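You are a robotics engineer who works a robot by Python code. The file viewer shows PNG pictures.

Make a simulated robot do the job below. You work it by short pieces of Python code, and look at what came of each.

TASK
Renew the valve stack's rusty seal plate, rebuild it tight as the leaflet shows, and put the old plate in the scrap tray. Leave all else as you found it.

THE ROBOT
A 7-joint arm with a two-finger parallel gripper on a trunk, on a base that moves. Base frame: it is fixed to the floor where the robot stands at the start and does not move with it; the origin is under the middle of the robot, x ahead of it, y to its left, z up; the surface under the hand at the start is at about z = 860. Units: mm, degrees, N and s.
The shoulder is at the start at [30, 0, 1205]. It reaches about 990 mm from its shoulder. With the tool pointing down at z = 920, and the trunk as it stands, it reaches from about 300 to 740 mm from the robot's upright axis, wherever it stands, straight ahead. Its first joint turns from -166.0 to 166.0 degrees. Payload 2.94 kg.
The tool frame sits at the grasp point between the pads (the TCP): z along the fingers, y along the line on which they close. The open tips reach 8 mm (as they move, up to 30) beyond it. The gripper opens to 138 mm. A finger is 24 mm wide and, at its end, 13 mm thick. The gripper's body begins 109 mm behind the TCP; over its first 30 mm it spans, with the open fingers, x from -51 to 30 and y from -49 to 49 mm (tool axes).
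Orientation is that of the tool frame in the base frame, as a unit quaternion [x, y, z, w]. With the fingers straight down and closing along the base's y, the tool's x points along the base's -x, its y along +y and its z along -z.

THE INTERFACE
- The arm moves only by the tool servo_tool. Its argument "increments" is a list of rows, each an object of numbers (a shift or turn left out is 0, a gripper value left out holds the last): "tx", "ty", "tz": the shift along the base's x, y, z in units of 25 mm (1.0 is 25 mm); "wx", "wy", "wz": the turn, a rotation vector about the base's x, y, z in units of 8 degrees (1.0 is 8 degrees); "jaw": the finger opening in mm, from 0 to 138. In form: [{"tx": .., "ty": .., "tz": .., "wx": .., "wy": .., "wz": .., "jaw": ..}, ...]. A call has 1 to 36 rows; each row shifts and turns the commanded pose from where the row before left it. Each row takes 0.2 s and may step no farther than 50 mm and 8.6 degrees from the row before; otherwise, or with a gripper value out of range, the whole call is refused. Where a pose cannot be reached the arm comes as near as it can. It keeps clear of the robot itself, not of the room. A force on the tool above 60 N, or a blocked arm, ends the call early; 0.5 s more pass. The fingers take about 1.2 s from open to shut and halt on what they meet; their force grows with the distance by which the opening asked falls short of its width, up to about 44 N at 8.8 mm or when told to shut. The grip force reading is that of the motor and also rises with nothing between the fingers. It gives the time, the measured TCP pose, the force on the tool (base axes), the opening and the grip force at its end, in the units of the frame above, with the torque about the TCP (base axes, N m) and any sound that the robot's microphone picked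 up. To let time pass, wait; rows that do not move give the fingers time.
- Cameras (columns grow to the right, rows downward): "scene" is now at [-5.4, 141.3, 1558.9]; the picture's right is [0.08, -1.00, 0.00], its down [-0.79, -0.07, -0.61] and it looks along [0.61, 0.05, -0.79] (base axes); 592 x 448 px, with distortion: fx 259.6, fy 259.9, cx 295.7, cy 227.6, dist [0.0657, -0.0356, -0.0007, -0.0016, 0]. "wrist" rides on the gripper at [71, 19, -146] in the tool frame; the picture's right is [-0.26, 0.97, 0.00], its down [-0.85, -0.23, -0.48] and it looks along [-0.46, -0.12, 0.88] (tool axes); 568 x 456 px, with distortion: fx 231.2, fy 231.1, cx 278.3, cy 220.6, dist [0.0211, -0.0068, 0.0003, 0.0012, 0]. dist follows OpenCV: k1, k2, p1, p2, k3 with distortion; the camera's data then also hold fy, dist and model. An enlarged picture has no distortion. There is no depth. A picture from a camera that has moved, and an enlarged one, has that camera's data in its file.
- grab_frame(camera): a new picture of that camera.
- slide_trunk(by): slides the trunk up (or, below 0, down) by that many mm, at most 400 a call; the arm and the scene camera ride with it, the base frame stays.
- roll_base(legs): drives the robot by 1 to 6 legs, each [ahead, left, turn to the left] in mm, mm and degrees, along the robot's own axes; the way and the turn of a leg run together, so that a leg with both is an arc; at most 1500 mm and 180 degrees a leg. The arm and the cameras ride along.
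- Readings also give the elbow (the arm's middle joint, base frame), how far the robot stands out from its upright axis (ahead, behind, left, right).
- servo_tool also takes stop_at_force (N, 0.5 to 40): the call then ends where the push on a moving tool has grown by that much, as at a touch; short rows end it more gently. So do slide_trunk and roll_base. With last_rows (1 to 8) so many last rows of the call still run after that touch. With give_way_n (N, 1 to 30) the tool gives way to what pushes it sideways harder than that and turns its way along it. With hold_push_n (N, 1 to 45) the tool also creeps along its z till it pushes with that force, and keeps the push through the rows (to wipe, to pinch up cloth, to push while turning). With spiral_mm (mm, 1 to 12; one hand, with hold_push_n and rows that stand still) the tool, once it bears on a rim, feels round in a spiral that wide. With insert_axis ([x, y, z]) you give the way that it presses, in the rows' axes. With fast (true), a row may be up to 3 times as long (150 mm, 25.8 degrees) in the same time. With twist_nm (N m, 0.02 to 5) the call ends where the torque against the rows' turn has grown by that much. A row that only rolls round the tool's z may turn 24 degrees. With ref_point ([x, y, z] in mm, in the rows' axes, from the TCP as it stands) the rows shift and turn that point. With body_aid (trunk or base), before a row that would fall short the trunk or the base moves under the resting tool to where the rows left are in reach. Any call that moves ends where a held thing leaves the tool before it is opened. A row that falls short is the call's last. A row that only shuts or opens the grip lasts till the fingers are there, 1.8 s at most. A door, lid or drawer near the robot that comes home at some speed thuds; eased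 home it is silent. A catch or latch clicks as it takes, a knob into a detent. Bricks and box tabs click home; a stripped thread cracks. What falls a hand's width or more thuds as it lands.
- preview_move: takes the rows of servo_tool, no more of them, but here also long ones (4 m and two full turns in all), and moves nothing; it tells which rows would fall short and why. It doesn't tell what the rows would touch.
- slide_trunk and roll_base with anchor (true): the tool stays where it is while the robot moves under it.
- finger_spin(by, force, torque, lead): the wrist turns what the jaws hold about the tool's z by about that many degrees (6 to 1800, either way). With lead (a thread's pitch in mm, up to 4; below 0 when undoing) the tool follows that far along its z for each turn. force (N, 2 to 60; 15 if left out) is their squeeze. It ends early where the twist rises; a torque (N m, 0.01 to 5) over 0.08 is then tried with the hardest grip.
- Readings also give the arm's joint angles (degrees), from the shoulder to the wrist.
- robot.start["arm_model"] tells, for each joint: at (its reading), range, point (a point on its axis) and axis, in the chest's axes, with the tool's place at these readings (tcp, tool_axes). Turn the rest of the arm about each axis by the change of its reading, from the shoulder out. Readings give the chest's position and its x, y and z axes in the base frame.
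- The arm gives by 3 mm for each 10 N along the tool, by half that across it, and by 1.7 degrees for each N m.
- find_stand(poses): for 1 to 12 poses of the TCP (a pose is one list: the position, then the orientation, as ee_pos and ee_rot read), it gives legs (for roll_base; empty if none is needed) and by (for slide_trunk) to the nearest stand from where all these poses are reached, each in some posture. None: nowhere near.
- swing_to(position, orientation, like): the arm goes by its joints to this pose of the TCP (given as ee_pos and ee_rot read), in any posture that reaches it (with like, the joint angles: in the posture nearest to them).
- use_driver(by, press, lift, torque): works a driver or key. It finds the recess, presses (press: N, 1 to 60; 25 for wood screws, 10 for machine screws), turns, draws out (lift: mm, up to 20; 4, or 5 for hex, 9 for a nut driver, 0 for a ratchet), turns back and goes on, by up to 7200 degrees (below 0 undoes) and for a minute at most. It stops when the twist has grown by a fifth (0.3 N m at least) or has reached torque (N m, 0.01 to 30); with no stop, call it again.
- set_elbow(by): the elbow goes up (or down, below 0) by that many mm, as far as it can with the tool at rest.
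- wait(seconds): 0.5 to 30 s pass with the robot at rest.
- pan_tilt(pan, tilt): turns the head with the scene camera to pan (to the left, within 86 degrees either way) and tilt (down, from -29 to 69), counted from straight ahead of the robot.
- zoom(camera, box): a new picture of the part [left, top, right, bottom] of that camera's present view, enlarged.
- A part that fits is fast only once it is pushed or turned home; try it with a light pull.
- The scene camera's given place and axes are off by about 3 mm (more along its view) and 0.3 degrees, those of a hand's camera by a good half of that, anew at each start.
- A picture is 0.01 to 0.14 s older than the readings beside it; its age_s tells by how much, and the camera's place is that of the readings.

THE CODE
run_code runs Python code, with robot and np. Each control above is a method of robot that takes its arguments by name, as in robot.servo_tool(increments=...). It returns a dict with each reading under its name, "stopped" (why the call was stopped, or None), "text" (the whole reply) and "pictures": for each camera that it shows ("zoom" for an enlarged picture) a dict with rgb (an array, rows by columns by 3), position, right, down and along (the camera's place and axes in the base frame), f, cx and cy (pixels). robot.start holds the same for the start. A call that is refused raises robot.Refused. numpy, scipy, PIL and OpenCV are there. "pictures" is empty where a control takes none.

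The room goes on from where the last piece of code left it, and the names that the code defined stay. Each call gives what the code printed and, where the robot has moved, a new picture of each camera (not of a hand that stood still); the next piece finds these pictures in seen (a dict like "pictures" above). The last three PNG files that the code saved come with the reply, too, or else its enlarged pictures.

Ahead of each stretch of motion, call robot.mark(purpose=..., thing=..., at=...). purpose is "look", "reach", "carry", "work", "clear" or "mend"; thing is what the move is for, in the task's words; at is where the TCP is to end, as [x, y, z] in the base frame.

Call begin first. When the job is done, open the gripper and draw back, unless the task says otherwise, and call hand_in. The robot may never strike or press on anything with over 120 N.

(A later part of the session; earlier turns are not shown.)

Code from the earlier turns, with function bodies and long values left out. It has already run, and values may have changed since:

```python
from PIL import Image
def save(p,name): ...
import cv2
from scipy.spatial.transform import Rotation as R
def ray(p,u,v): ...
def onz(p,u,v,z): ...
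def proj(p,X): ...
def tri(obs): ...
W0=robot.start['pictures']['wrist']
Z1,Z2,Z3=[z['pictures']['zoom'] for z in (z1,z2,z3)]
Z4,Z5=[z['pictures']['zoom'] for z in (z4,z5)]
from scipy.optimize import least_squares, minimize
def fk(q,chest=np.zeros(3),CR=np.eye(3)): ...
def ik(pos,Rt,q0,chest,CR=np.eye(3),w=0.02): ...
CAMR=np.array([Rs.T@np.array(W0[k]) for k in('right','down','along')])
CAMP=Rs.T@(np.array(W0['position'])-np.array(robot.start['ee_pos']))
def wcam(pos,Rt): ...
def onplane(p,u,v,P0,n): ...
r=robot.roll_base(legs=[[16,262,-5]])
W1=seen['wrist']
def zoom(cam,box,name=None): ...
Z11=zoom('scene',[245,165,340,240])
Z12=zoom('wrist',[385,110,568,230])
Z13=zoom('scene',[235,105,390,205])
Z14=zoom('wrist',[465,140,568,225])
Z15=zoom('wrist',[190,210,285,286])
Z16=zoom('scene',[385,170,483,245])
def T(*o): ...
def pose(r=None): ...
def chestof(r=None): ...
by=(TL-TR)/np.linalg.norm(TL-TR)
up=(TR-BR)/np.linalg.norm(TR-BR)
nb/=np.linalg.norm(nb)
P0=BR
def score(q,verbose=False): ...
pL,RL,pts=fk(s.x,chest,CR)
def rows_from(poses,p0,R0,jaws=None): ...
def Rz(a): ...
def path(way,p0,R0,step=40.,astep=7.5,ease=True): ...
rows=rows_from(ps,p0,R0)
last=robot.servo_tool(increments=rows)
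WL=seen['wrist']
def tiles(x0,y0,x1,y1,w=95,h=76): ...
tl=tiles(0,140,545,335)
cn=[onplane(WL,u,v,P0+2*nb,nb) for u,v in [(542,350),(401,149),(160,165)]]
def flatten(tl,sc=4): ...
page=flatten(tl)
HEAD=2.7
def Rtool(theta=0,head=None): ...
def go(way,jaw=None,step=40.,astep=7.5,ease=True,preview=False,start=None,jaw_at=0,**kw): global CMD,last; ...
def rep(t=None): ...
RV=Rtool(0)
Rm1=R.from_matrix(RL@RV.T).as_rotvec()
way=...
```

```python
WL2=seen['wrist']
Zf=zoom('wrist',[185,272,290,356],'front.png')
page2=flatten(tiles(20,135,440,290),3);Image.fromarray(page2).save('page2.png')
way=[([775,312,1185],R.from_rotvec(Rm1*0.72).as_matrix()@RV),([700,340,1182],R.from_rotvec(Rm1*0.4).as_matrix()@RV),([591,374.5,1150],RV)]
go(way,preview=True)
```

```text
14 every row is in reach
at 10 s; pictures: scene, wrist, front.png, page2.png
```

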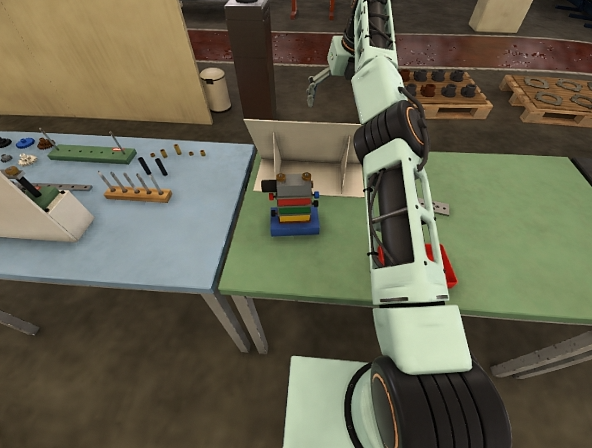

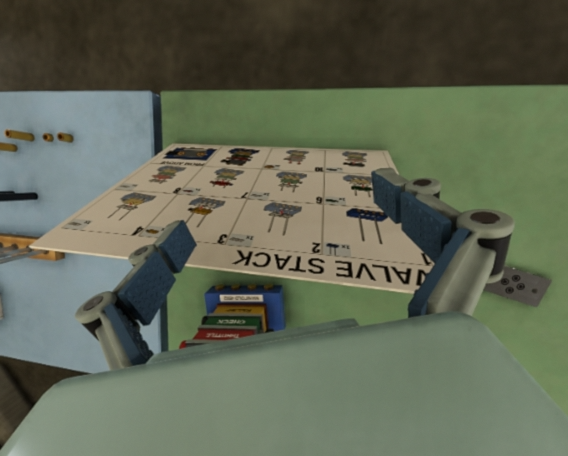

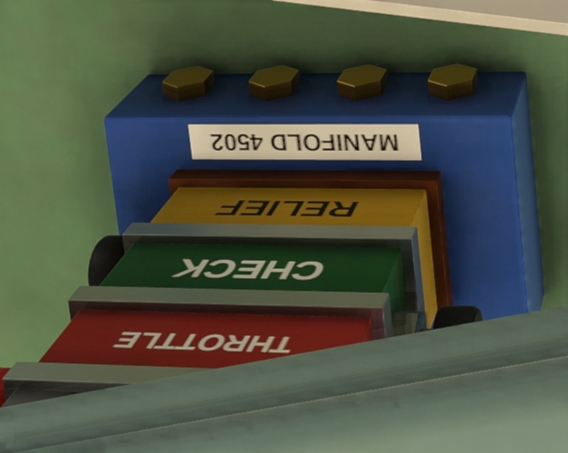

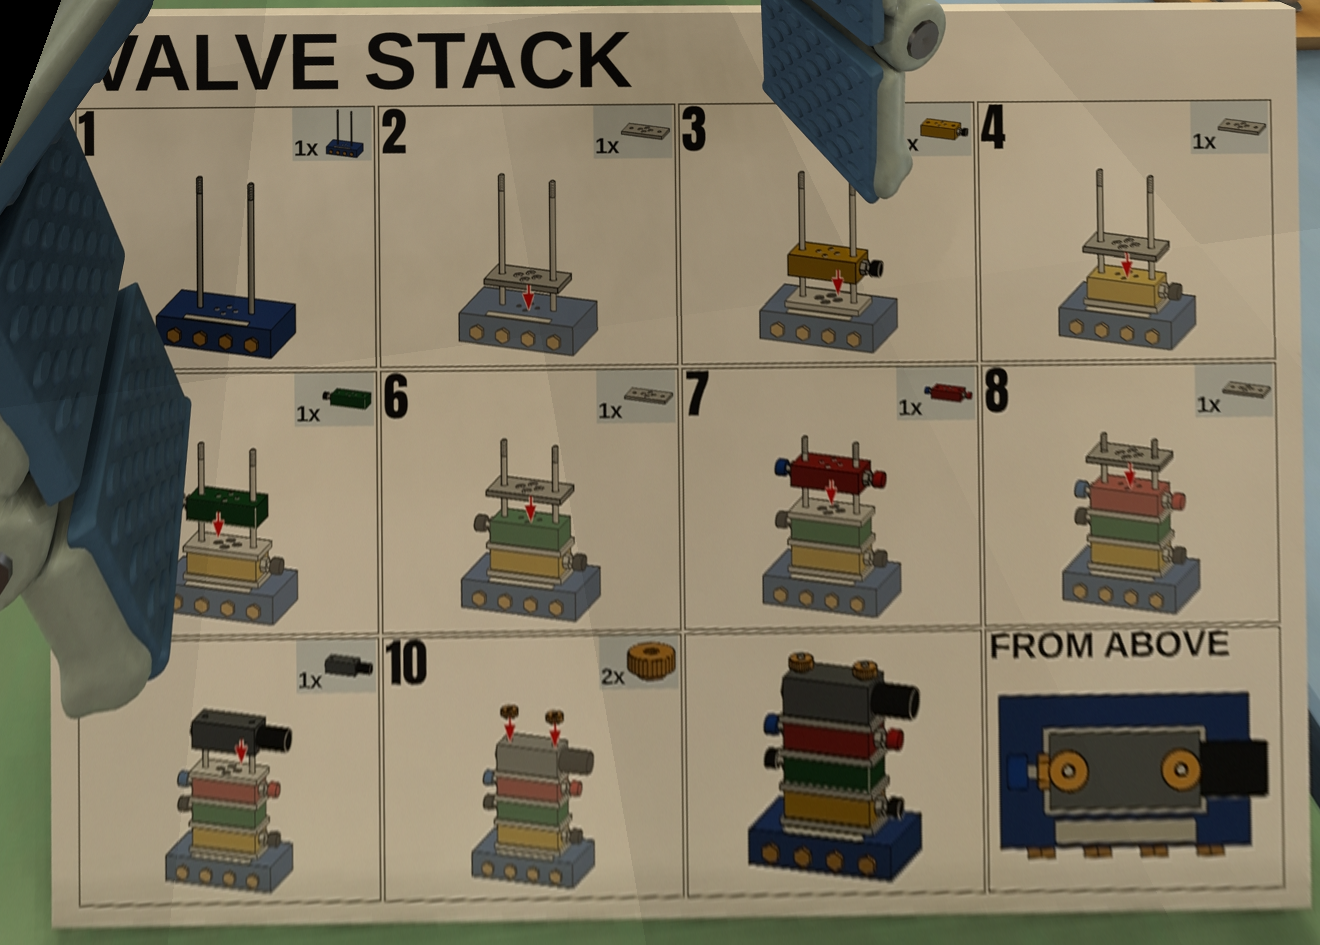

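```python
robot.mark(purpose='reach',thing='right thumb nut',at=[591,374.5,1150])
go(way,jaw=44,jaw_at=1)
print(last['text'])
```

```text
t=12.8 pos [ 591.1  376.7 1151.3] F [-0.1 -0.3  0.7] M [-0.02 -0.02 -0.03] w 43.8 g 0.1 stop None err [0.1 2.2 1.3] rerr [-0.08  0.08  0.38]
clock: 12.8
ee_pos: [591.1, 376.7, 1151.3]
ee_rot: [0.688, 0.726, -0.001, 0.0]
ft_force: [-0.1, -0.3, 0.7]
torque: [-0.02, -0.02, -0.03]
width: 43.8
grip_force: 0.1
joint angles: [-50.9, 39.3, -54.9, 79.9, 32.0, 77.2, 77.4]
elbow: [244.6, 413.3, 1470.9]
joints allow a turn about the tool's z of: [110.0, -270.0]
trunk travel left (down, up): [-425.0, 29.0]
robot x, y, heading: [24.9, 262.8, -5.0]
stands out: [604.0, 283.0, 283.0, 283.0]
chest position: [26.3, 262.1, 1205.9]
chest axes: [[0.9965, -0.0834, 0.0002], [0.0834, 0.9965, 0.0], [-0.0002, 0.0001, 1.0]]
head pan, tilt: [4.8, 52.2]
at 13 s; pictures: scene, wrist
```

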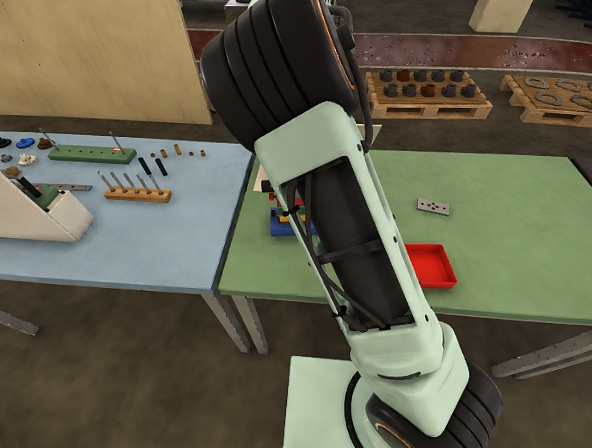

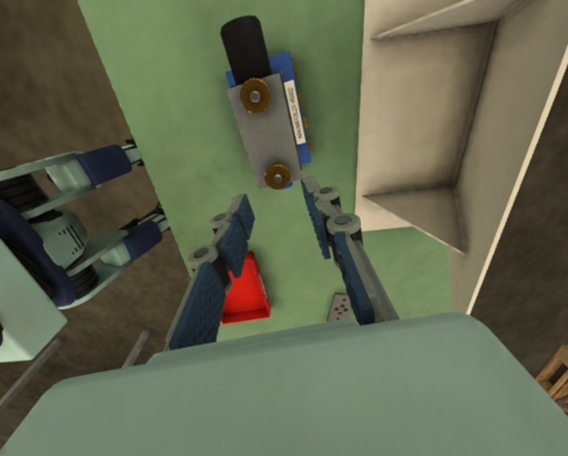

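```python
W2=seen['wrist'];r2=last
Z21=zoom('wrist',[220,55,315,131])
Z22=zoom('wrist',[230,135,325,211])
Z23=zoom('wrist',[205,165,375,300])
```

```text
at 13 s; pictures: 067_zoom.png, 068_zoom.png, 069_zoom.png
```

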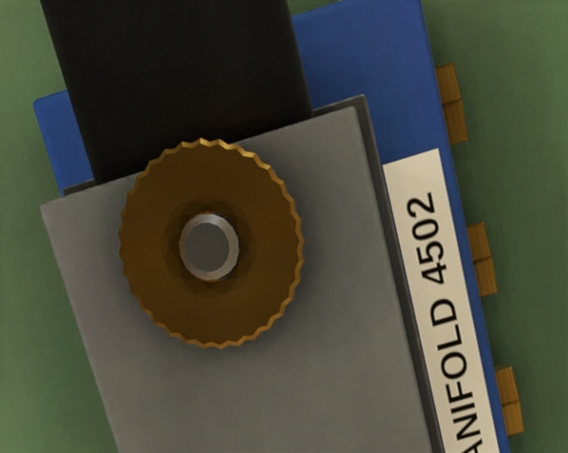

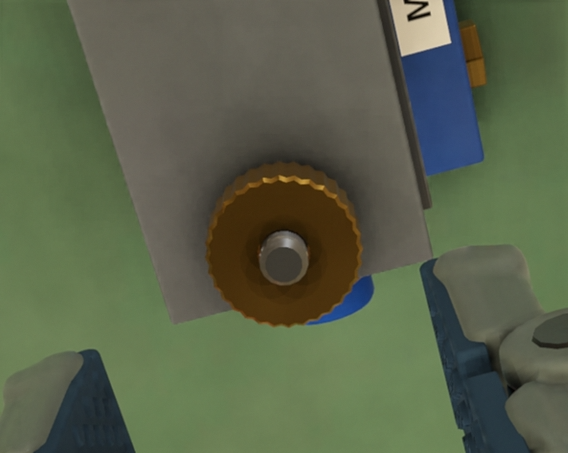

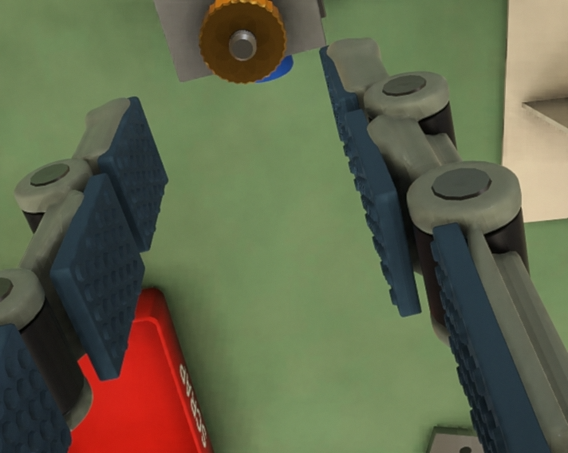

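```python
OBS={
'sR':[('s',Z1,309,80),('s',Z11,379,53),('w',Z14,192,354),('w',Z22,284,263)],
'sL':[('s',Z1,185,78),('s',Z11,222,59),('w',Z14,518,249),('w',Z21,207,246)],
'gNR':[('s',Z1,331,134),('s',Z11,406,117),('w',Z14,85,264),('w',Z22,173,324)],
'gNL':[('s',Z1,164,131),('s',Z11,201,125),('w',Z14,507,123),('w',Z21,41,205)],
'gFR':[('s',Z1,342,80),('w',Z22,432,259)],
'mNR':[('s',Z1,423,351),('s',Z11,458,374),('w',Z12,38,180),('w',Z4,283,190)],
'mNL':[('s',Z1,179,346),('s',Z11,160,386),('w',Z12,314,75),('w',Z21,33,102)],
'mFR':[('s',Z1,432,249),('w',Z4,255,392),('w',Z22,483,160),('w',Zf,511,115),('s',Z11,443,251)],
'mFL':[('s',Z11,163,254),('w',Zf,106,116)],
'bNR':[('s',Z1,421,386),('s',Z11,455,415),('w',Z12,15,167),('w',Z4,208,178)],
'bNL':[('s',Z1,193,381),('s',Z11,166,427),('w',Z12,268,69)],
'h1':[('s',Z3,197,182),('s',Z16,230,202),('w',Z15,362,236)],
'h2':[('s',Z3,366,230),('s',Z16,358,230),('w',Z15,201,240)],
'c1':[('s',Z3,177,131),('s',Z16,205,166),('w',Z15,403,283)],
'c2':[('s',Z3,416,198),('s',Z16,386,205),('w',Z15,175,288)],
'c3':[('s',Z3,390,284),('s',Z16,387,269),('w',Z15,157,191)],
'c4':[('s',Z3,144,213),('s',Z16,200,227),('w',Z15,395,185)],
'TR':[('s',Z2,515,109),('s',Z13,558,111),('w',WL,542,350)],
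'TL':[('s',Z2,43,68),('s',Z13,34,89),('w',WL2,29,246.5)],
'rFR':[('w',Zf,440,171),('w',Z4,352,338),('s',Z1,389,262)],
}
del OBS['rFR']
def corr(p,e):
    q=dict(p);A=np.array([p['right'],p['down'],p['along']],float).T
    q['position']=np.array(p['position'])+A@e[:3]
    B=A@R.from_rotvec(np.radians(e[3:6])).as_matrix()
    q['right'],q['down'],q['along']=B.T;return q
def BA(OBS,extra=None,verbose=True):
    names=list(OBS);X0=np.array([tri([(p,u,v) for _,p,u,v in OBS[n]])[0] for n in names])
    def f(x,det=False):
        E={'s':x[:6],'w':x[6:12]};X=dict(zip(names,x[12:].reshape(-1,3)));res=[];d={}
        for n in names:
            d[n]=[]
            for c,p,u,v in OBS[n]:
                e=(proj(corr(p,E[c]),X[n])[0]-[u,v]);res+=list(e/1.5);d[n].append(np.round(e,1).tolist())
        res+=list(x[:3]/3)+list(x[3:6]/0.3)+list(x[6:9]/1.7)+list(x[9:12]/0.17)
        if extra: res+=extra(X,E)
        return (X,E,d) if det else np.array(res)
    s=least_squares(f,np.r_[np.zeros(12),X0.ravel()],loss='soft_l1',f_scale=2)
    X,E,d=f(s.x,True);sd=np.sqrt(np.diag(np.linalg.inv(s.jac.T@s.jac)))
    if verbose:
        with np.printoptions(precision=2):
            print(E,sd[:12])
        for i,n in enumerate(names):print(n,X[n],sd[12+3*i:15+3*i],d[n])
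    return X,E
X,E=BA(OBS)
```

```text
{'s': array([-2.22, -1.13, -2.01,  0.13, -0.26,  0.22]), 'w': array([ 0.46, -1.82, -1.81,  0.01, -0.04,  0.12])} [1.77 2.08 1.49 0.14 0.1  0.07 0.57 0.99 1.27 0.1  0.07 0.08]
sR [ 593.7  379.2 1082.3] [0.4 0.5 1.4] [[-0.1, 0.6], [-0.2, 0.2], [0.1, 0.3], [0.0, 0.1]]
sL [ 590.3  451.1 1082.3] [0.5 0.7 1.4] [[0.7, 0.4], [0.7, -0.1], [0.0, 0.3], [-0.3, -0.3]]
gNR [ 570.7  366.3 1063.6] [0.4 0.5 1.4] [[-3.1, -0.9], [1.0, 0.6], [-0.2, -0.5], [0.5, 0.2]]
gNL [ 566.4  461.5 1064. ] [0.5 0.7 1.4] [[0.8, -1.9], [-0.7, -0.7], [-0.7, -0.5], [-0.3, -0.2]]
gFR [ 617.7  368.6 1064.4] [0.4 0.7 1.6] [[-0.7, 0.5], [0.2, 0.2]]
mNR [548.  332.  898.9] [1.  0.9 1.7] [[-6.5, 0.7], [2.1, 1.2], [-0.5, 0.1], [0.4, 1.6]]
mNL [541.2 491.9 899.1] [0.6 0.8 1.6] [[-0.2, -1.0], [1.1, 0.3], [-0.5, -0.4], [-0.1, -0.4]]
mFR [642.9 337.7 898.4] [0.5 0.5 1.6] [[0.8, 1.5], [-0.5, 0.4], [-0.8, -0.8], [1.3, 0.5], [-2.2, -5.9]]
mFL [636.  496.5 899.4] [0.8 0.9 1.9] [[-0.1, -0.0], [0.1, 0.0]]
bNR [549.4 332.9 860.2] [1.  0.8 1.8] [[2.0, 0.7], [-1.2, 1.1], [-1.5, 1.3], [1.5, 0.3]]
bNL [541.7 492.5 861. ] [1.3 1.1 2.2] [[0.2, -0.6], [-0.2, 0.4], [-0.1, -0.1]]
h1 [676.2 -42.4 870.8] [2.1 1.1 2.8] [[0.8, -0.4], [0.5, 0.3], [1.2, -0.5]]
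h2 [ 654.2 -110.8  870. ] [2.  1.2 2.7] [[0.1, -0.2], [-0.1, 0.2], [-0.0, -0.0]]
c1 [705.9 -35.7 871.1] [2.3 1.  2.9] [[0.3, -0.1], [0.1, 0.0], [0.3, -0.2]]
c2 [ 673.7 -133.8  870.6] [2.1 1.3 2.8] [[-0.4, 0.2], [-0.4, -0.1], [-0.6, 0.4]]
c3 [ 624.2 -117.   870.1] [1.8 1.2 2.6] [[0.1, 0.0], [-0.2, -0.2], [-0.1, -0.1]]
c4 [656.5 -18.8 870.5] [2.  0.9 2.7] [[0.7, -0.5], [-0.0, 0.3], [0.5, -0.5]]
TR [ 760.1  151.9 1125.6] [1.  0.7 1.6] [[-0.0, 0.0], [-1.5, 0.6], [0.8, -0.1]]
TL [ 797.3  570.1 1125.7] [1.6 1.3 1.8] [[0.3, -0.2], [-0.2, 0.2], [-0.1, 0.1]]
at 13 s; pictures: none, as the robot has not moved
```

```python
cw=lambda p:corr(p,E['w']);cs=lambda p:corr(p,E['s'])
def totool(p,r):
    pp,Rm=pose(r);q=dict(p);q['position']=Rm.T@(np.array(p['position'])-pp)
    for k in('right','down','along'):q[k]=Rm.T@np.array(p[k])
    return q
ex,ey,ez=np.eye(3)
t23=totool(cw(Z23),r2);t22=totool(cw(Z22),r2);print(t23['position'])
print('Lnear',onplane(t23,136,97,-21.9*ey,ey),onplane(t22,98,350,-21.9*ey,ey),onplane(t22,98,350,12*ex,ex))
print('Lfar',onplane(t23,168,180,-21.9*ey,ey),'Lback',onplane(t23,149,251,-21.9*ey,ey),onplane(t23,108,156,-21.9*ey,ey))
print('Rnear',onplane(t22,420,265,12*ex,ex),'outer',onplane(t22,515,245,12*ex,ex))
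h=np.radians(2.7);SX=np.array([np.cos(h),np.sin(h),0]);SY=np.array([-np.sin(h),np.cos(h),0])
SC=(X['sR']+X['sL'])/2;SC[2]=0;print('SC',SC)
def loc(P): return np.array([(P-SC)@SX,(P-SC)@SY,P[2]])
p=cs(Z11)
for nm,uv,off in [('rust bot',(300,347),-26.5),('rust top',(300,337),-26.5),('p1 bot',(300,302),-26.5),('p1 top',(300,292),-26.5),('p2 bot',(300,252),-26.5),('p2 top',(300,243),-26.5),('p3 bot',(300,199),-26.5),('p3 top',(300,191),-26.5)]:
    print(nm,loc(onplane(p,*uv,SC+off*SX,SX)))
for uv in [(120,245),(303,243),(210,139),(215,348)]: print('nutL',loc(onz(cw(Z21),*uv,1076)))
for uv in [(206,255),(362,250),(285,178),(287,326),(285,162)]: print('nutR',loc(onz(cw(Z22),*uv,1076)))
for uv in [(179,246),(238,246),(188,246),(228,246)]: print('stud',loc(onz(cw(Z21),*uv,1082)))
big=lambda p,box,s,name:Image.fromarray(np.asarray(p['rgb'])).crop(box).resize(((box[2]-box[0])*s,(box[3]-box[1])*s),Image.BICUBIC).save(name)
big(Z11,(140,30,480,400),3,'a.png');big(Z1,(140,50,420,350),4,'b.png')
```

```text
[  70.6   21.5 -144.8]
Lnear [  9.8 -21.9  30.1] [  9.  -21.9  32.4] [ 12.  -19.8  23.7]
Lfar [-14.6 -21.9  31.8] Lback [-11.7 -21.9  -5.8] [ 12.7 -21.9  -7.8]
Rnear [12.  23.3 23.9] outer [12.  35.3 22.2]
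SC [592.  415.2   0. ]
rust bot [-26.5   3.9 902.1]
rust top [-26.5   3.8 910.6]
p1 bot [-26.5   3.4 939.4]
p1 top [-26.5   3.3 947.4]
p2 bot [-26.5   2.9 978. ]
p2 top [-26.5   2.8 984.7]
p3 bot [ -26.5    2.4 1015.9]
p3 top [ -26.5    2.3 1021.4]
nutL [ -12.2   39.3 1076. ]
nutL [  12.5   32.9 1076. ]
nutL [   3.8   48.1 1076. ]
nutL [  -3.4   23.3 1076. ]
nutR [ -12.6  -33.4 1076. ]
nutR [  12.4  -39.2 1076. ]
nutR [   3.3  -24.4 1076. ]
nutR [  -2.9  -48.8 1076. ]
nutR [   4.   -21.9 1076. ]
stud [  -3.7   36.9 1082. ]
stud [   4.1   34.9 1082. ]
stud [  -2.5   36.6 1082. ]
stud [   2.8   35.2 1082. ]
at 13 s; pictures: a.png, b.png
```

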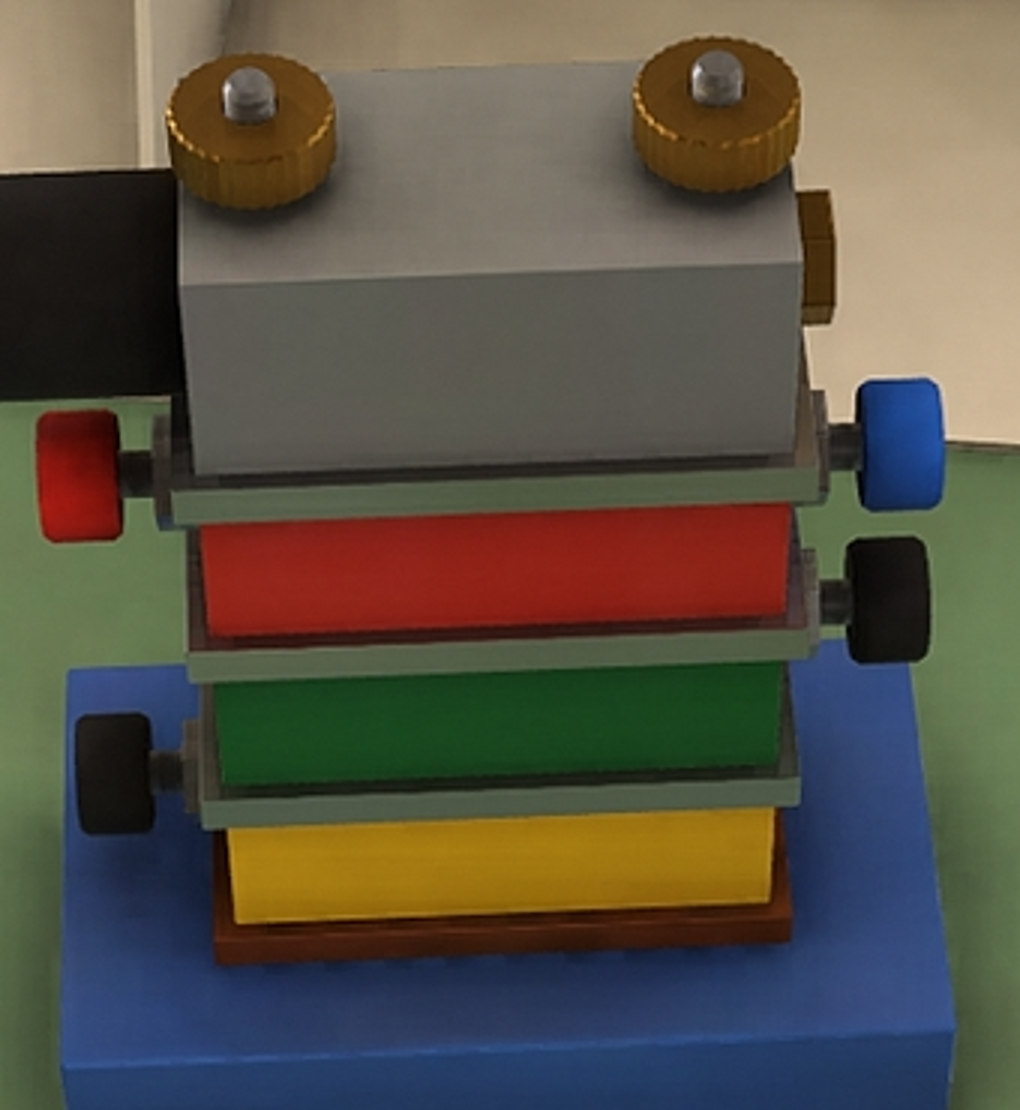

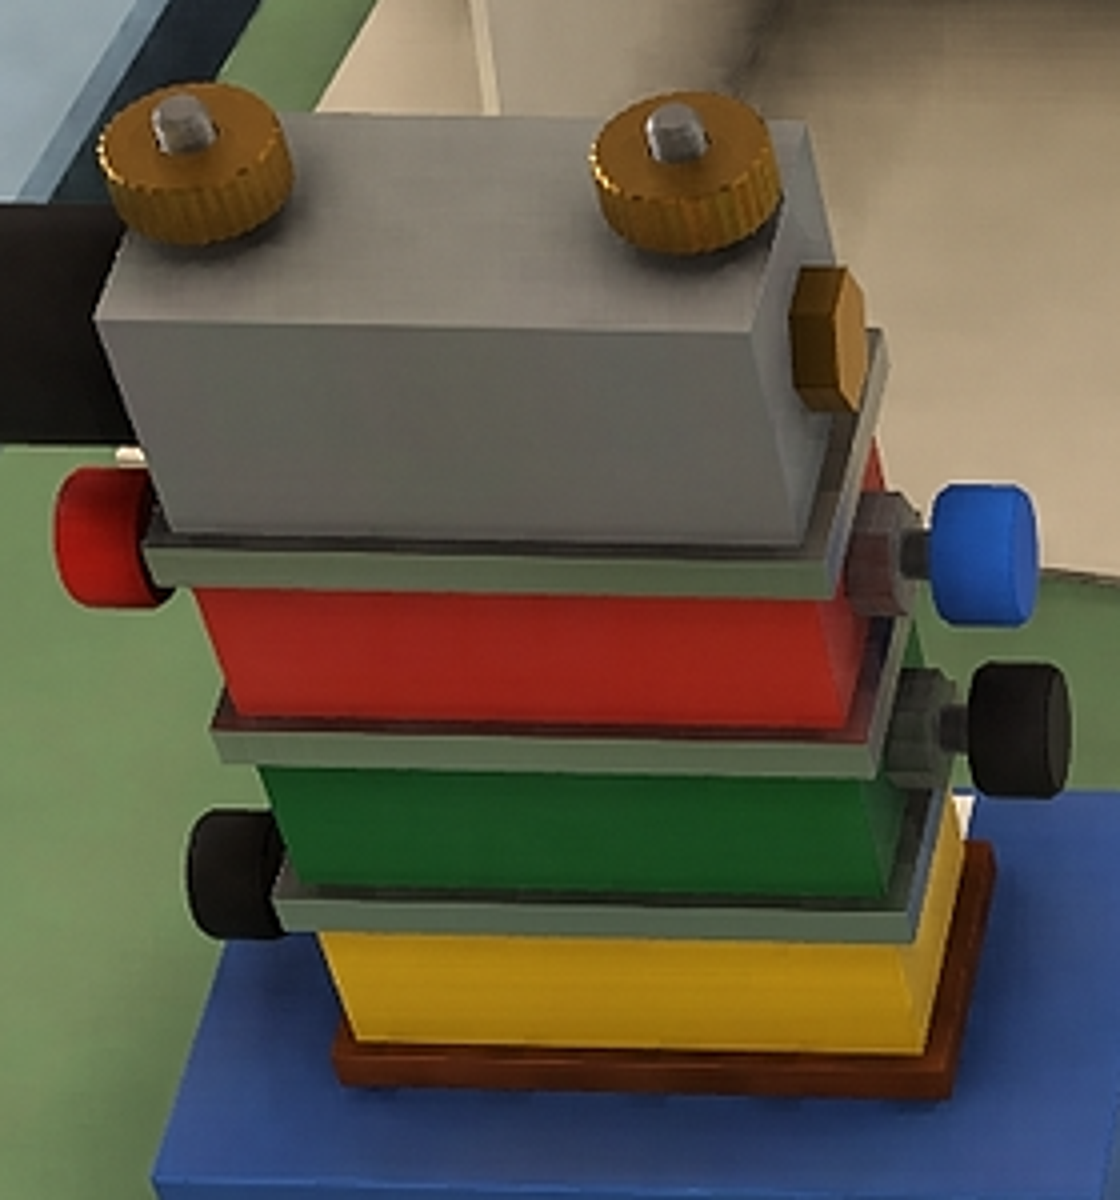

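```python
with np.printoptions(precision=3):
    for p,rr in [(W0,robot.start),(W1,r),(W2,r2),(Z22,r2),(Z23,r2)]:
        t=totool(p,rr);print(t['position'],t['right'],t['along'],rr['ee_pos'],rr['ee_rot'],p['position'])
    print(type(r2['ee_rot']),repr(r2['ee_rot']),repr(W2['right']))
    for rr in (robot.start,r,r2):
        c,CR=chestof(rr);p,Rm,_=fk(np.array(rr['joint angles']),c,CR);pp,RR=pose(rr)
        print(p-pp,np.degrees(R.from_matrix(Rm@RR.T).as_rotvec()))
    for i in range(3):
        g=robot.grab_frame(camera='wrist');print(g.get('ee_pos'),g.get('ee_rot'),g['pictures']['wrist']['position'],g['pictures']['wrist']['right'])
print(g['text'])
```

```text
[  68.836   18.062 -144.4  ] [-0.26   0.966  0.001] [-0.461 -0.125  0.879] [418.8, -104.8, 1221.8] [0.001, 1.0, 0.0, 0.0] [ 350.   -86.6 1366.2]
[  69.766   18.441 -146.181] [-0.264  0.965 -0.001] [-0.459 -0.124  0.88 ] [436.9, 121.8, 1221.5] [0.041, 0.999, -0.001, 0.001] [ 368.6  146.2 1367.5]
[  68.394   20.405 -144.124] [-0.262  0.965 -0.003] [-0.461 -0.122  0.879] [591.1, 376.7, 1151.3] [0.688, 0.726, -0.001, 0.0] [ 608.   446.3 1295.3]
[  68.394   20.405 -144.124] [-0.262  0.965 -0.003] [-0.461 -0.122  0.879] [591.1, 376.7, 1151.3] [0.688, 0.726, -0.001, 0.0] [ 608.   446.3 1295.3]
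[  68.394   20.405 -144.124] [-0.262  0.965 -0.003] [-0.461 -0.122  0.879] [591.1, 376.7, 1151.3] [0.688, 0.726, -0.001, 0.0] [ 608.   446.3 1295.3]
<class 'list'> [0.688, 0.726, -0.001, 0.0] array([ 0.978, -0.21 ,  0.002])
[ 0.343 -0.879 -1.108] [-0.031  0.054  0.092]
[-0.57   0.327 -0.571] [ 0.063  0.08  -0.106]
[-0.73  -1.63  -0.953] [-0.008  0.007 -0.048]
None None [ 608.   446.3 1295.3] [ 0.978 -0.21   0.002]
None None [ 608.   446.3 1295.3] [ 0.978 -0.21   0.002]
None None [ 608.   446.3 1295.3] [ 0.978 -0.21   0.002]
taken
at 13 s; pictures: none, as the robot has not moved
```

```python
CS=[]
def addcal(rr,p=None):
    p=p or rr['pictures']['wrist'];t=totool(p,rr);CS.append(np.r_[t['position'],t['right'],t['down'],t['along']])
for p,rr in [(W0,robot.start),(W1,r),(W2,r2)]:addcal(rr,p)
def setcal():
    global CAMP,CAMR
    m=np.mean(CS,0);CAMP=m[:3];U,_,Vt=np.linalg.svd(m[3:].reshape(3,3));CAMR=U@Vt
setcal()
def tcp_from(p):
    A=np.array([p['right'],p['down'],p['along']],float).T;U,_,Vt=np.linalg.svd(A);A=U@Vt
    Rm=A@CAMR;return np.array(p['position'])-Rm@CAMP,Rm
def est():
    return tcp_from(robot.grab_frame(camera='wrist')['pictures']['wrist'])
def rep(t=None):
    global EST
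    w=last.get('pictures',{}).get('wrist') if last.get('pictures') else None
    if w is None: w=robot.grab_frame(camera='wrist')['pictures']['wrist']
    addcal(last,w);EST=tcp_from(w);p,Rm=EST
    with np.printoptions(precision=2):
        s=f"t={last['clock']} pos {p} F {np.array(last['ft_force'])} M {np.array(last['torque'])} w {last['width']} g {last['grip_force']} stop {last['stopped']}"
        if t is not None: s+=f" err {p-t[0]} rerr {np.degrees(R.from_matrix(Rm@t[1].T).as_rotvec())}"
        known=('clock','ee_','ft_force','torque:','width','grip_force','joint','elbow','trunk travel','robot x','stands','chest','head pan','at ')
        print(s,*[l for l in last['text'].split('\n') if not l.startswith(known)],sep=' | ')
def run(rows,t=None,**kw):
    global last
    last=robot.servo_tool(increments=rows,**kw);rep(t);return last
def go(way,jaw=None,step=40.,astep=7.5,ease=True,preview=False,start=None,jaw_at=0,check=True,**kw):
    global last,CMD
    p0,R0=start if start is not None else CMD
    ps=path(way,p0,R0,step,astep,ease)
    jaws=[None]*len(ps)
    if jaw is not None: jaws[min(jaw_at,len(ps)-1)]=jaw
    rows=rows_from(ps,p0,R0,jaws)
    if preview or (check and len(rows)>3):
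        tx=robot.preview_move(increments=rows[:36])['text']
        if preview: print(len(rows),tx);return
        if 'every row is in reach' not in tx: raise RuntimeError(tx)
    while rows:
        last=robot.servo_tool(increments=rows[:36],**kw);rows=rows[36:]
        if last['stopped']: break
    CMD=ps[-1];rep(CMD)
    if last['stopped']: CMD=EST
    return last
CMD=est();print(CMD[0])
sR=X['sR'].copy();sL=X['sL'].copy()
robot.mark(purpose='reach',thing='right thumb nut',at=[sR[0],sR[1],1094])
go([([sR[0],sR[1],1125],RV),([sR[0],sR[1],1101],RV)],jaw=36,step=20)
Zt=zoom('wrist',[230,150,340,238])
```

```text
[ 592.8  376.1 1150.5]
t=14.2 pos [ 592.53  379.28 1101.91] F [0.7 0.  0.5] M [-0.02  0.    0.  ] w 35.7 g 0.0 stop None err [-1.15  0.06  0.91] rerr [ 0.38  0.25 -0.12]
at 14 s; pictures: scene, wrist, 077_zoom.png
```

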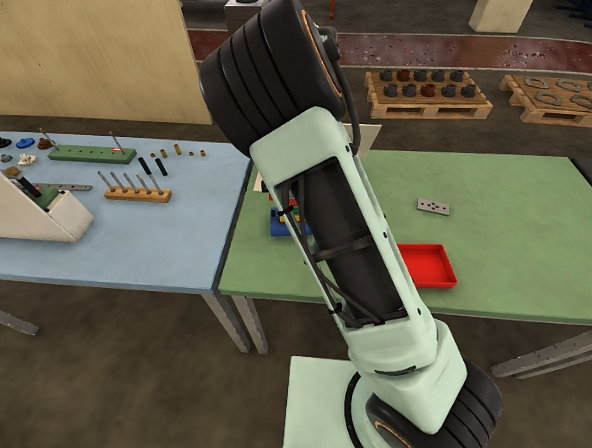

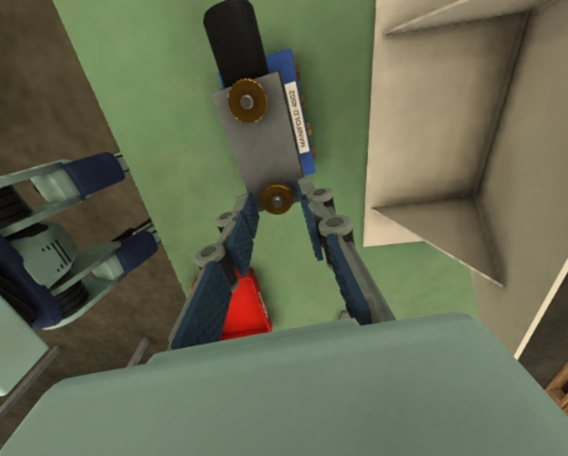

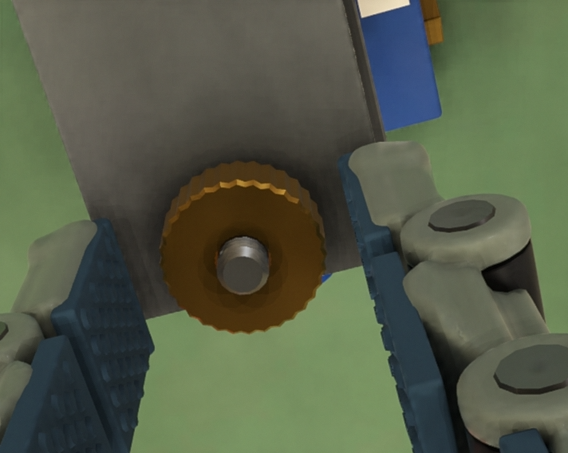

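```python
def tt(p):
    pp,Rm=tcp_from(p);q=cw(p);q['position']=Rm.T@(q['position']-pp)
    for k in('right','down','along'):q[k]=Rm.T@q[k]
    return q
t=tt(Zt)
with np.printoptions(precision=2):
    print(t['position'],last['ee_pos'])
    print('stud',onz(cw(Zt),242,272,1082.3),sR)
    print('L',onplane(t,108,221,12*ex,ex),'R',onplane(t,339,160,12*ex,ex),'Lfar',onplane(t,155,348,-12*ex,ex),onplane(t,155,348,-17.85*ey,ey))
    print('stud in tool',EST[1].T@(onz(cw(Zt),242,272,1082.3)-EST[0]))
    c,CR=chestof();print(fk(np.array(last['joint angles']),c,CR)[0])
```

```text
[  71.25   20.06 -145.62] [591.0, 376.8, 1100.4]
stud [ 592.11  379.77 1082.3 ] [ 593.68  379.22 1082.33]
L [ 12.   -18.25  24.09] R [12.   17.83 24.4 ] Lfar [-12.   -18.52  26.77] [-10.56 -17.85  23.8 ]
stud in tool [ 0.37 -0.32 19.61]
[ 591.46  377.87 1100.41]
at 14 s; pictures: none, as the robot has not moved
```

```python
def dz(n,d): return [dict(tz=d/25) for _ in range(n)]
rows=[dict(tz=-4/25),dict(tz=-3/25)]+dz(12,-1)+dz(1,2.5)
run(rows,stop_at_force=3,last_rows=1)
print(last['text'])
Zt2=zoom('wrist',[230,150,340,238])
```

```text
t=16.1 pos [ 593.95  378.59 1096.44] F [ 0.5 -0.4  0.2] M [ 0.02 -0.03  0.  ] w 35.7 g 0.1 stop None | a touch in row 4; it went on from row 15
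clock: 16.1
ee_pos: [594.0, 378.4, 1096.0]
ee_rot: [0.692, 0.722, 0.002, -0.003]
ft_force: [0.5, -0.4, 0.2]
torque: [0.02, -0.03, 0.0]
width: 35.7
grip_force: 0.1
joint angles: [-50.7, 42.6, -53.6, 84.1, 35.6, 71.2, 75.5]
elbow: [256.0, 424.7, 1455.0]
joints allow a turn about the tool's z of: [110.0, -310.0]
a touch in row 4; it went on from row 15
trunk travel left (down, up): [-425.0, 29.0]
robot x, y, heading: [24.9, 262.8, -5.0]
stands out: [606.0, 283.0, 283.0, 283.0]
chest position: [25.9, 263.6, 1203.8]
chest axes: [[0.9965, -0.0835, 0.0001], [0.0835, 0.9965, 0.0], [-0.0001, 0.0, 1.0]]
head pan, tilt: [4.8, 52.2]
at 16 s; pictures: scene, wrist, 081_zoom.png
```

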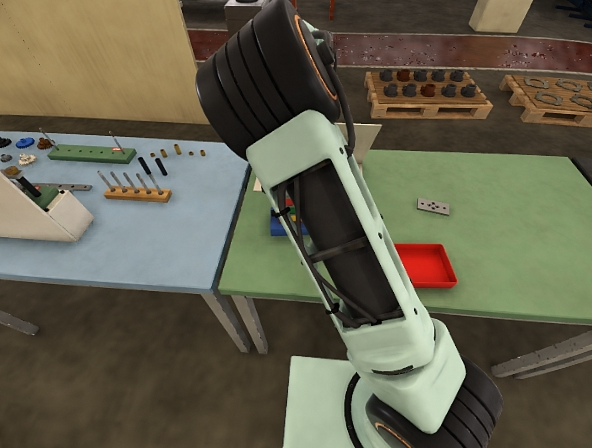

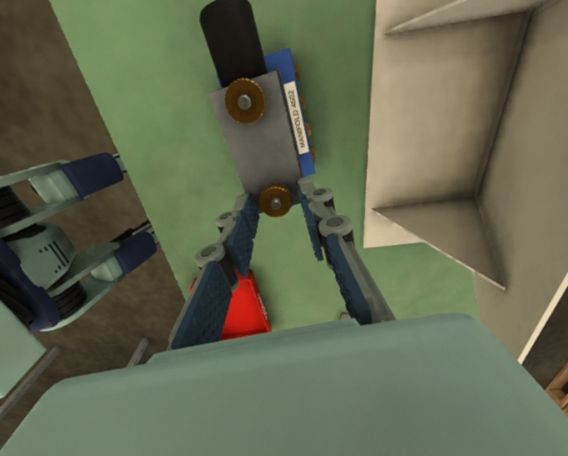

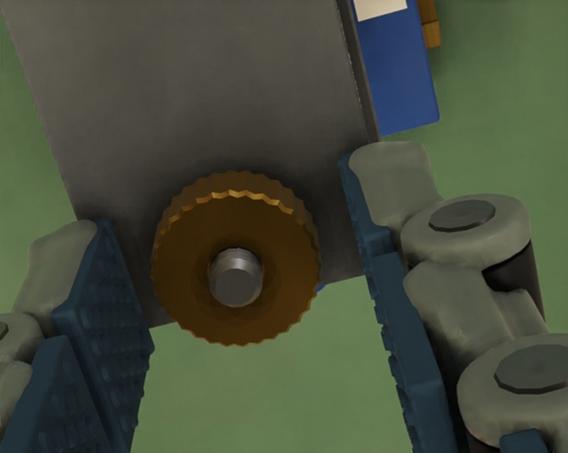

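```python
Za=zoom('wrist',[200,62,295,138])
Zb=zoom('wrist',[228,160,323,236])
```

```text
at 16 s; pictures: 083_zoom.png, 084_zoom.png
```

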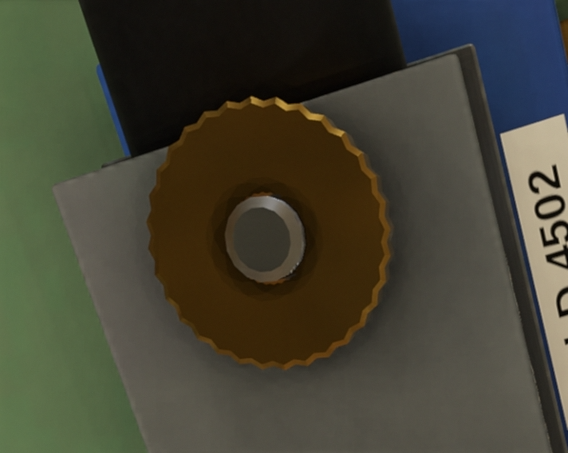

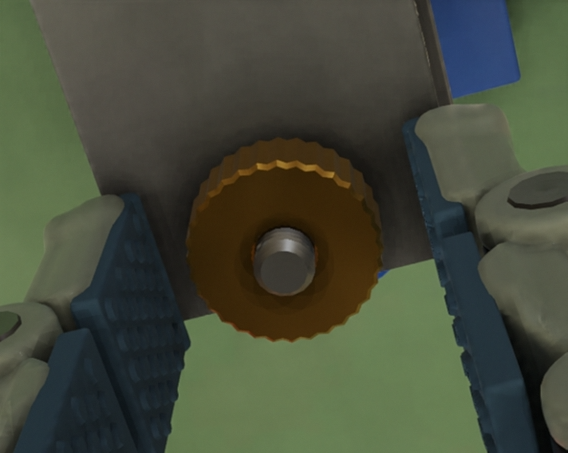

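```python
ta,tb=tt(Za),tt(Zb);t21,t22=tt(Z21),tt(Z22)
with np.printoptions(precision=2):
    for z in (10,12,14,16):
        a=onz(ta,261,239,z);b=onz(tb,284,271,z);print(z,a,b,np.linalg.norm(a-b))
    for z in (66,68,70):
        a=onz(t21,207,246,z);b=onz(t22,284,263,z);print(z,a,b,np.linalg.norm(a-b))
    for z in (28,30,32,34):
        a=onz(ta,53,187,z);b=onz(ta,456,54,z);print(z,a,b,np.linalg.norm(a-b))
    for z in (84,86,88):
        a=onz(t21,41,205,z);b=onz(t21,356,106,z);print(z,a,b,np.linalg.norm(a-b))
    print('nut top edge',onplane(tb,283,163,13*ex,ex),'nut low edge',onplane(tb,280,138,13*ex,ex),'far',onplane(tb,290,341,-13*ex,ex))
```

```text
10 [72.92 -0.72 10.  ] [ 2.72 -0.62 10.  ] 70.19617318663431
12 [72.94 -0.99 12.  ] [ 1.84 -0.89 12.  ] 71.09829826710198
14 [72.96 -1.25 14.  ] [ 0.96 -1.15 14.  ] 72.00042334756964
16 [72.98 -1.52 16.  ] [ 0.08 -1.42 16.  ] 72.90254842803729
66 [75.1   1.64 66.  ] [ 3.92  1.17 66.  ] 71.17716659945603
68 [75.13  1.46 68.  ] [ 3.28  0.99 68.  ] 71.84984222360535
70 [75.17  1.29 70.  ] [ 2.65  0.81 70.  ] 72.52251784775468
28 [ 83.95 -23.45  28.  ] [84.14 22.52 28.  ] 45.973308451328926
30 [ 84.1  -23.95  30.  ] [84.29 22.55 30.  ] 46.502881538105164
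32 [ 84.24 -24.45  32.  ] [84.43 22.58 32.  ] 47.03245462488141
34 [ 84.39 -24.95  34.  ] [84.58 22.61 34.  ] 47.562027711657656
84 [ 86.71 -21.39  84.  ] [86.37 25.58 84.  ] 46.97503505104482
86 [ 86.84 -21.75  86.  ] [86.5  25.63 86.  ] 47.38418241252267
88 [ 86.98 -22.11  88.  ] [86.64 25.68 88.  ] 47.79332977400053
nut top edge [13.    2.04 19.46] nut low edge [13.    1.52 29.3 ] far [-13.    -4.29  22.15]
at 16 s; pictures: none, as the robot has not moved
```

```python
ETIP=29.5
robot.mark(purpose='work',thing='right thumb nut',at=[593,379.5,1100])
run([dict(tx=-1.0/25,ty=1.0/25)])
last=robot.finger_spin(by=-720,force=20,torque=2.0,lead=-1.25)
print(last['text']);rep()
Zb2=zoom('wrist',[228,160,323,236])
```

```text
t=16.5 pos [ 594.08  379.93 1097.01] F [ 0.  -0.8 -0.1] M [-0.01 -0.01  0.01] w 35.7 g 0.0 stop None
clock: 63.9
ee_pos: [592.3, 380.5, 1098.6]
ee_rot: [0.725, -0.689, -0.001, 0.0]
ft_force: [-0.3, 0.4, 0.0]
mean force: [-0.11, 0.04, 0.07]
torque: [0.03, -0.03, 0.0]
width: 38.8
grip_force: 0.0
joint angles: [-3.6, 33.2, 20.2, 83.9, -12.0, 65.0, -71.8]
elbow: [279.6, 266.1, 1490.1]
trunk travel left (down, up): [-425.0, 29.0]
robot x, y, heading: [24.9, 262.8, -5.0]
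stands out: [605.0, 283.0, 283.0, 283.0]
chest position: [25.9, 263.6, 1204.2]
chest axes: [[0.9965, -0.0834, 0.0], [0.0834, 0.9965, 0.0], [0.0, 0.0, 1.0]]
head pan, tilt: [4.8, 52.2]
fingers rolled: -720.0
strokes: 5
t=63.9 pos [ 593.66  377.04 1098.87] F [-0.3  0.4  0. ] M [ 0.03 -0.03  0.  ] w 38.8 g 0.0 stop None | mean force: [-0.11, 0.04, 0.07] | fingers rolled: -720.0 | strokes: 5
at 64 s; pictures: scene, wrist, 089_zoom.png
```

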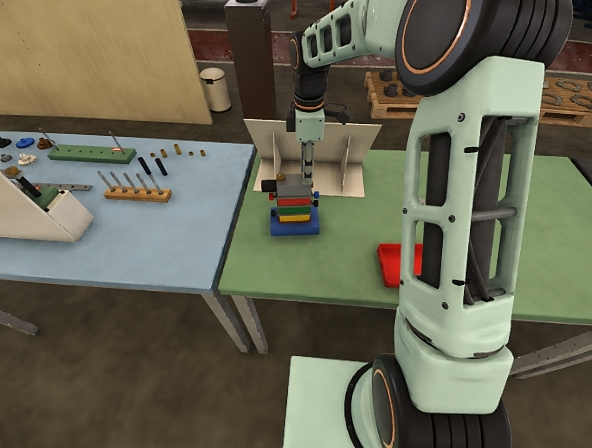

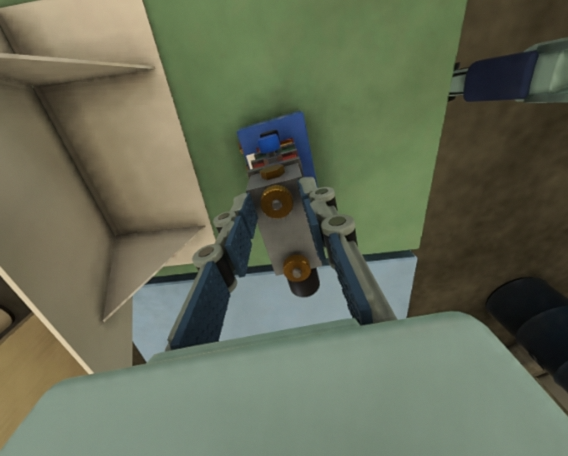

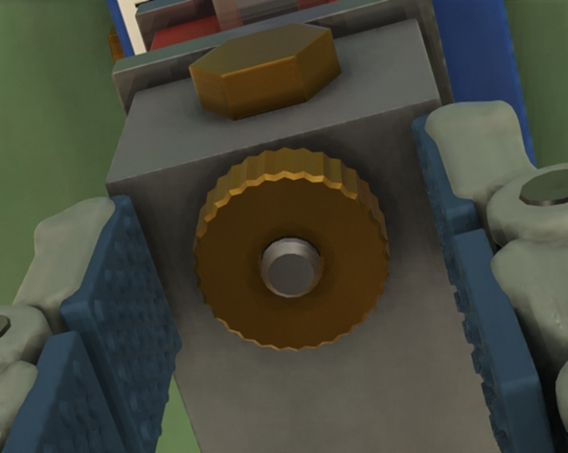

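```python
tb2=tt(Zb2)
def circ(t,pts,z):
    P=np.array([onz(t,u,v,z)[:2] for u,v in pts]);A=np.c_[2*P,np.ones(len(P))];s=np.linalg.lstsq(A,(P**2).sum(1),rcond=None)[0]
    return s[:2],np.sqrt(s[2]+s[0]**2+s[1]**2)
with np.printoptions(precision=2):
    print('stud',onz(tb2,290,273,16.5),'before',onz(tb,284,271,14))
    for z in (18,20,22):print(z,circ(tb,[(283,163),(290,341),(187,250),(383,245)],z),circ(tb2,[(289,175),(295,350),(194,262),(389,255)],z))
    print(circ(ta,[(263,97),(275,368),(149,225),(391,240)],20))
Zs=zoom('scene',[258,150,356,225])
big(Zs,(80,110,400,270),3,'a.png')
```

```text
stud [-0.62 -0.81 16.5 ] before [ 0.96 -1.15 14.  ]
18 (array([ 1.35, -0.92]), np.float64(12.631615686781608)) (array([-0.29, -0.5 ]), np.float64(12.56672349968699))
20 (array([ 0.49, -1.18]), np.float64(12.786013732002434)) (array([-1.16, -0.75]), np.float64(12.72032836914929))
22 (array([-0.36, -1.44]), np.float64(12.940411777223254)) (array([-2.04, -1.  ]), np.float64(12.873933238611588))
(array([72.84, -1.07]), np.float64(12.827003991195209))
at 64 s; pictures: a.png
```

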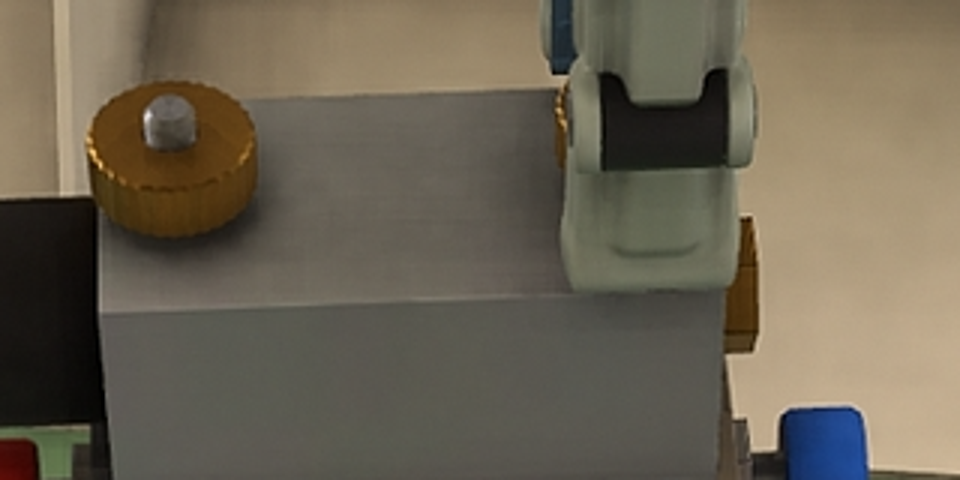

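```python
last=robot.finger_spin(by=-1800,force=20,lead=-1.25)
rep()
Zb3=zoom('wrist',[228,160,323,236])
```

```text
t=119.4 pos [ 596.16  380.44 1105.81] F [ 0.5 -0.4  0.4] M [-0.02 -0.01  0.  ] w 25.8 g 43.9 stop it has come off its thread and is still held | fingers rolled: -830.0 | strokes: 6 | stopped: it has come off its thread and is still held
at 119 s; pictures: scene, wrist, 094_zoom.png
```

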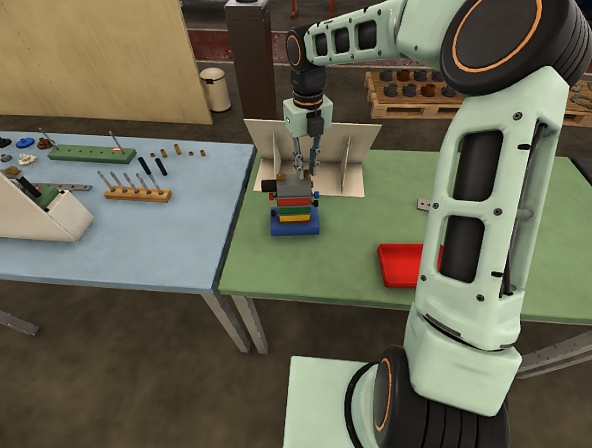

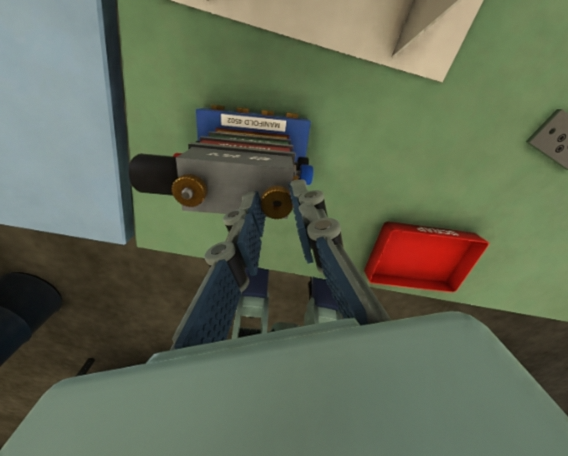

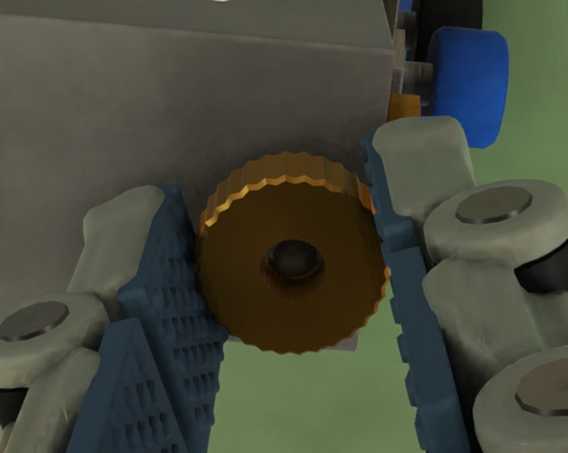

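```python
def fuse():
    global CMD
    p1,R1=pose();p2,R2=EST;c,CR=chestof();p3,R3,_=fk(np.array(last['joint angles']),c,CR)
    Rm=R.from_matrix(np.array([R1,R2,R3])).mean().as_matrix()
    with np.printoptions(precision=2):print('fuse',p1,p2,p3)
    CMD=((p1+p2+p3)/3,Rm);return CMD
fuse();print(last['joint angles'],CMD[1]*100)
ZT=860.5
nR=np.array([445,225.]);nL=np.array([385,235.])
p0,R0=CMD
rv=R.from_matrix(R0@RV.T).as_rotvec();print(np.degrees(rv))
fr=lambda a:R.from_rotvec(rv*a).as_matrix()@RV
way=[(p0+[0,0,12],R0),(p0+[0,0,26],R0),([520,300,1105],fr(0.6)),([450,230,970],fr(0.08)),([nR[0],nR[1],ZT+31.5+8],RV)]
go(way,preview=True)
```

```text
fuse [ 592.5  380.8 1105.9] [ 596.16  380.44 1105.81] [ 591.95  381.49 1105.67]
[10.9, 38.5, 44.3, 83.0, -28.1, 70.1, -171.2] [[  91.8   39.7   -0.2]
 [  39.7  -91.8   -0.9]
 [  -0.6    0.8 -100. ]]
[ -0.6  -0.2 -69.3]
13 would fall short: row 6, 7, 8, 9, 10, 11, 12, 13 (row 6: joint 6, 7 at its end (1 is at the shoulder); short by 8.0 mm and 2.0 degrees; another posture of the arm reaches the last pose; with body_aid the robot looks for a place from which the rows are in reach)
at 119 s; pictures: scene, wrist
```

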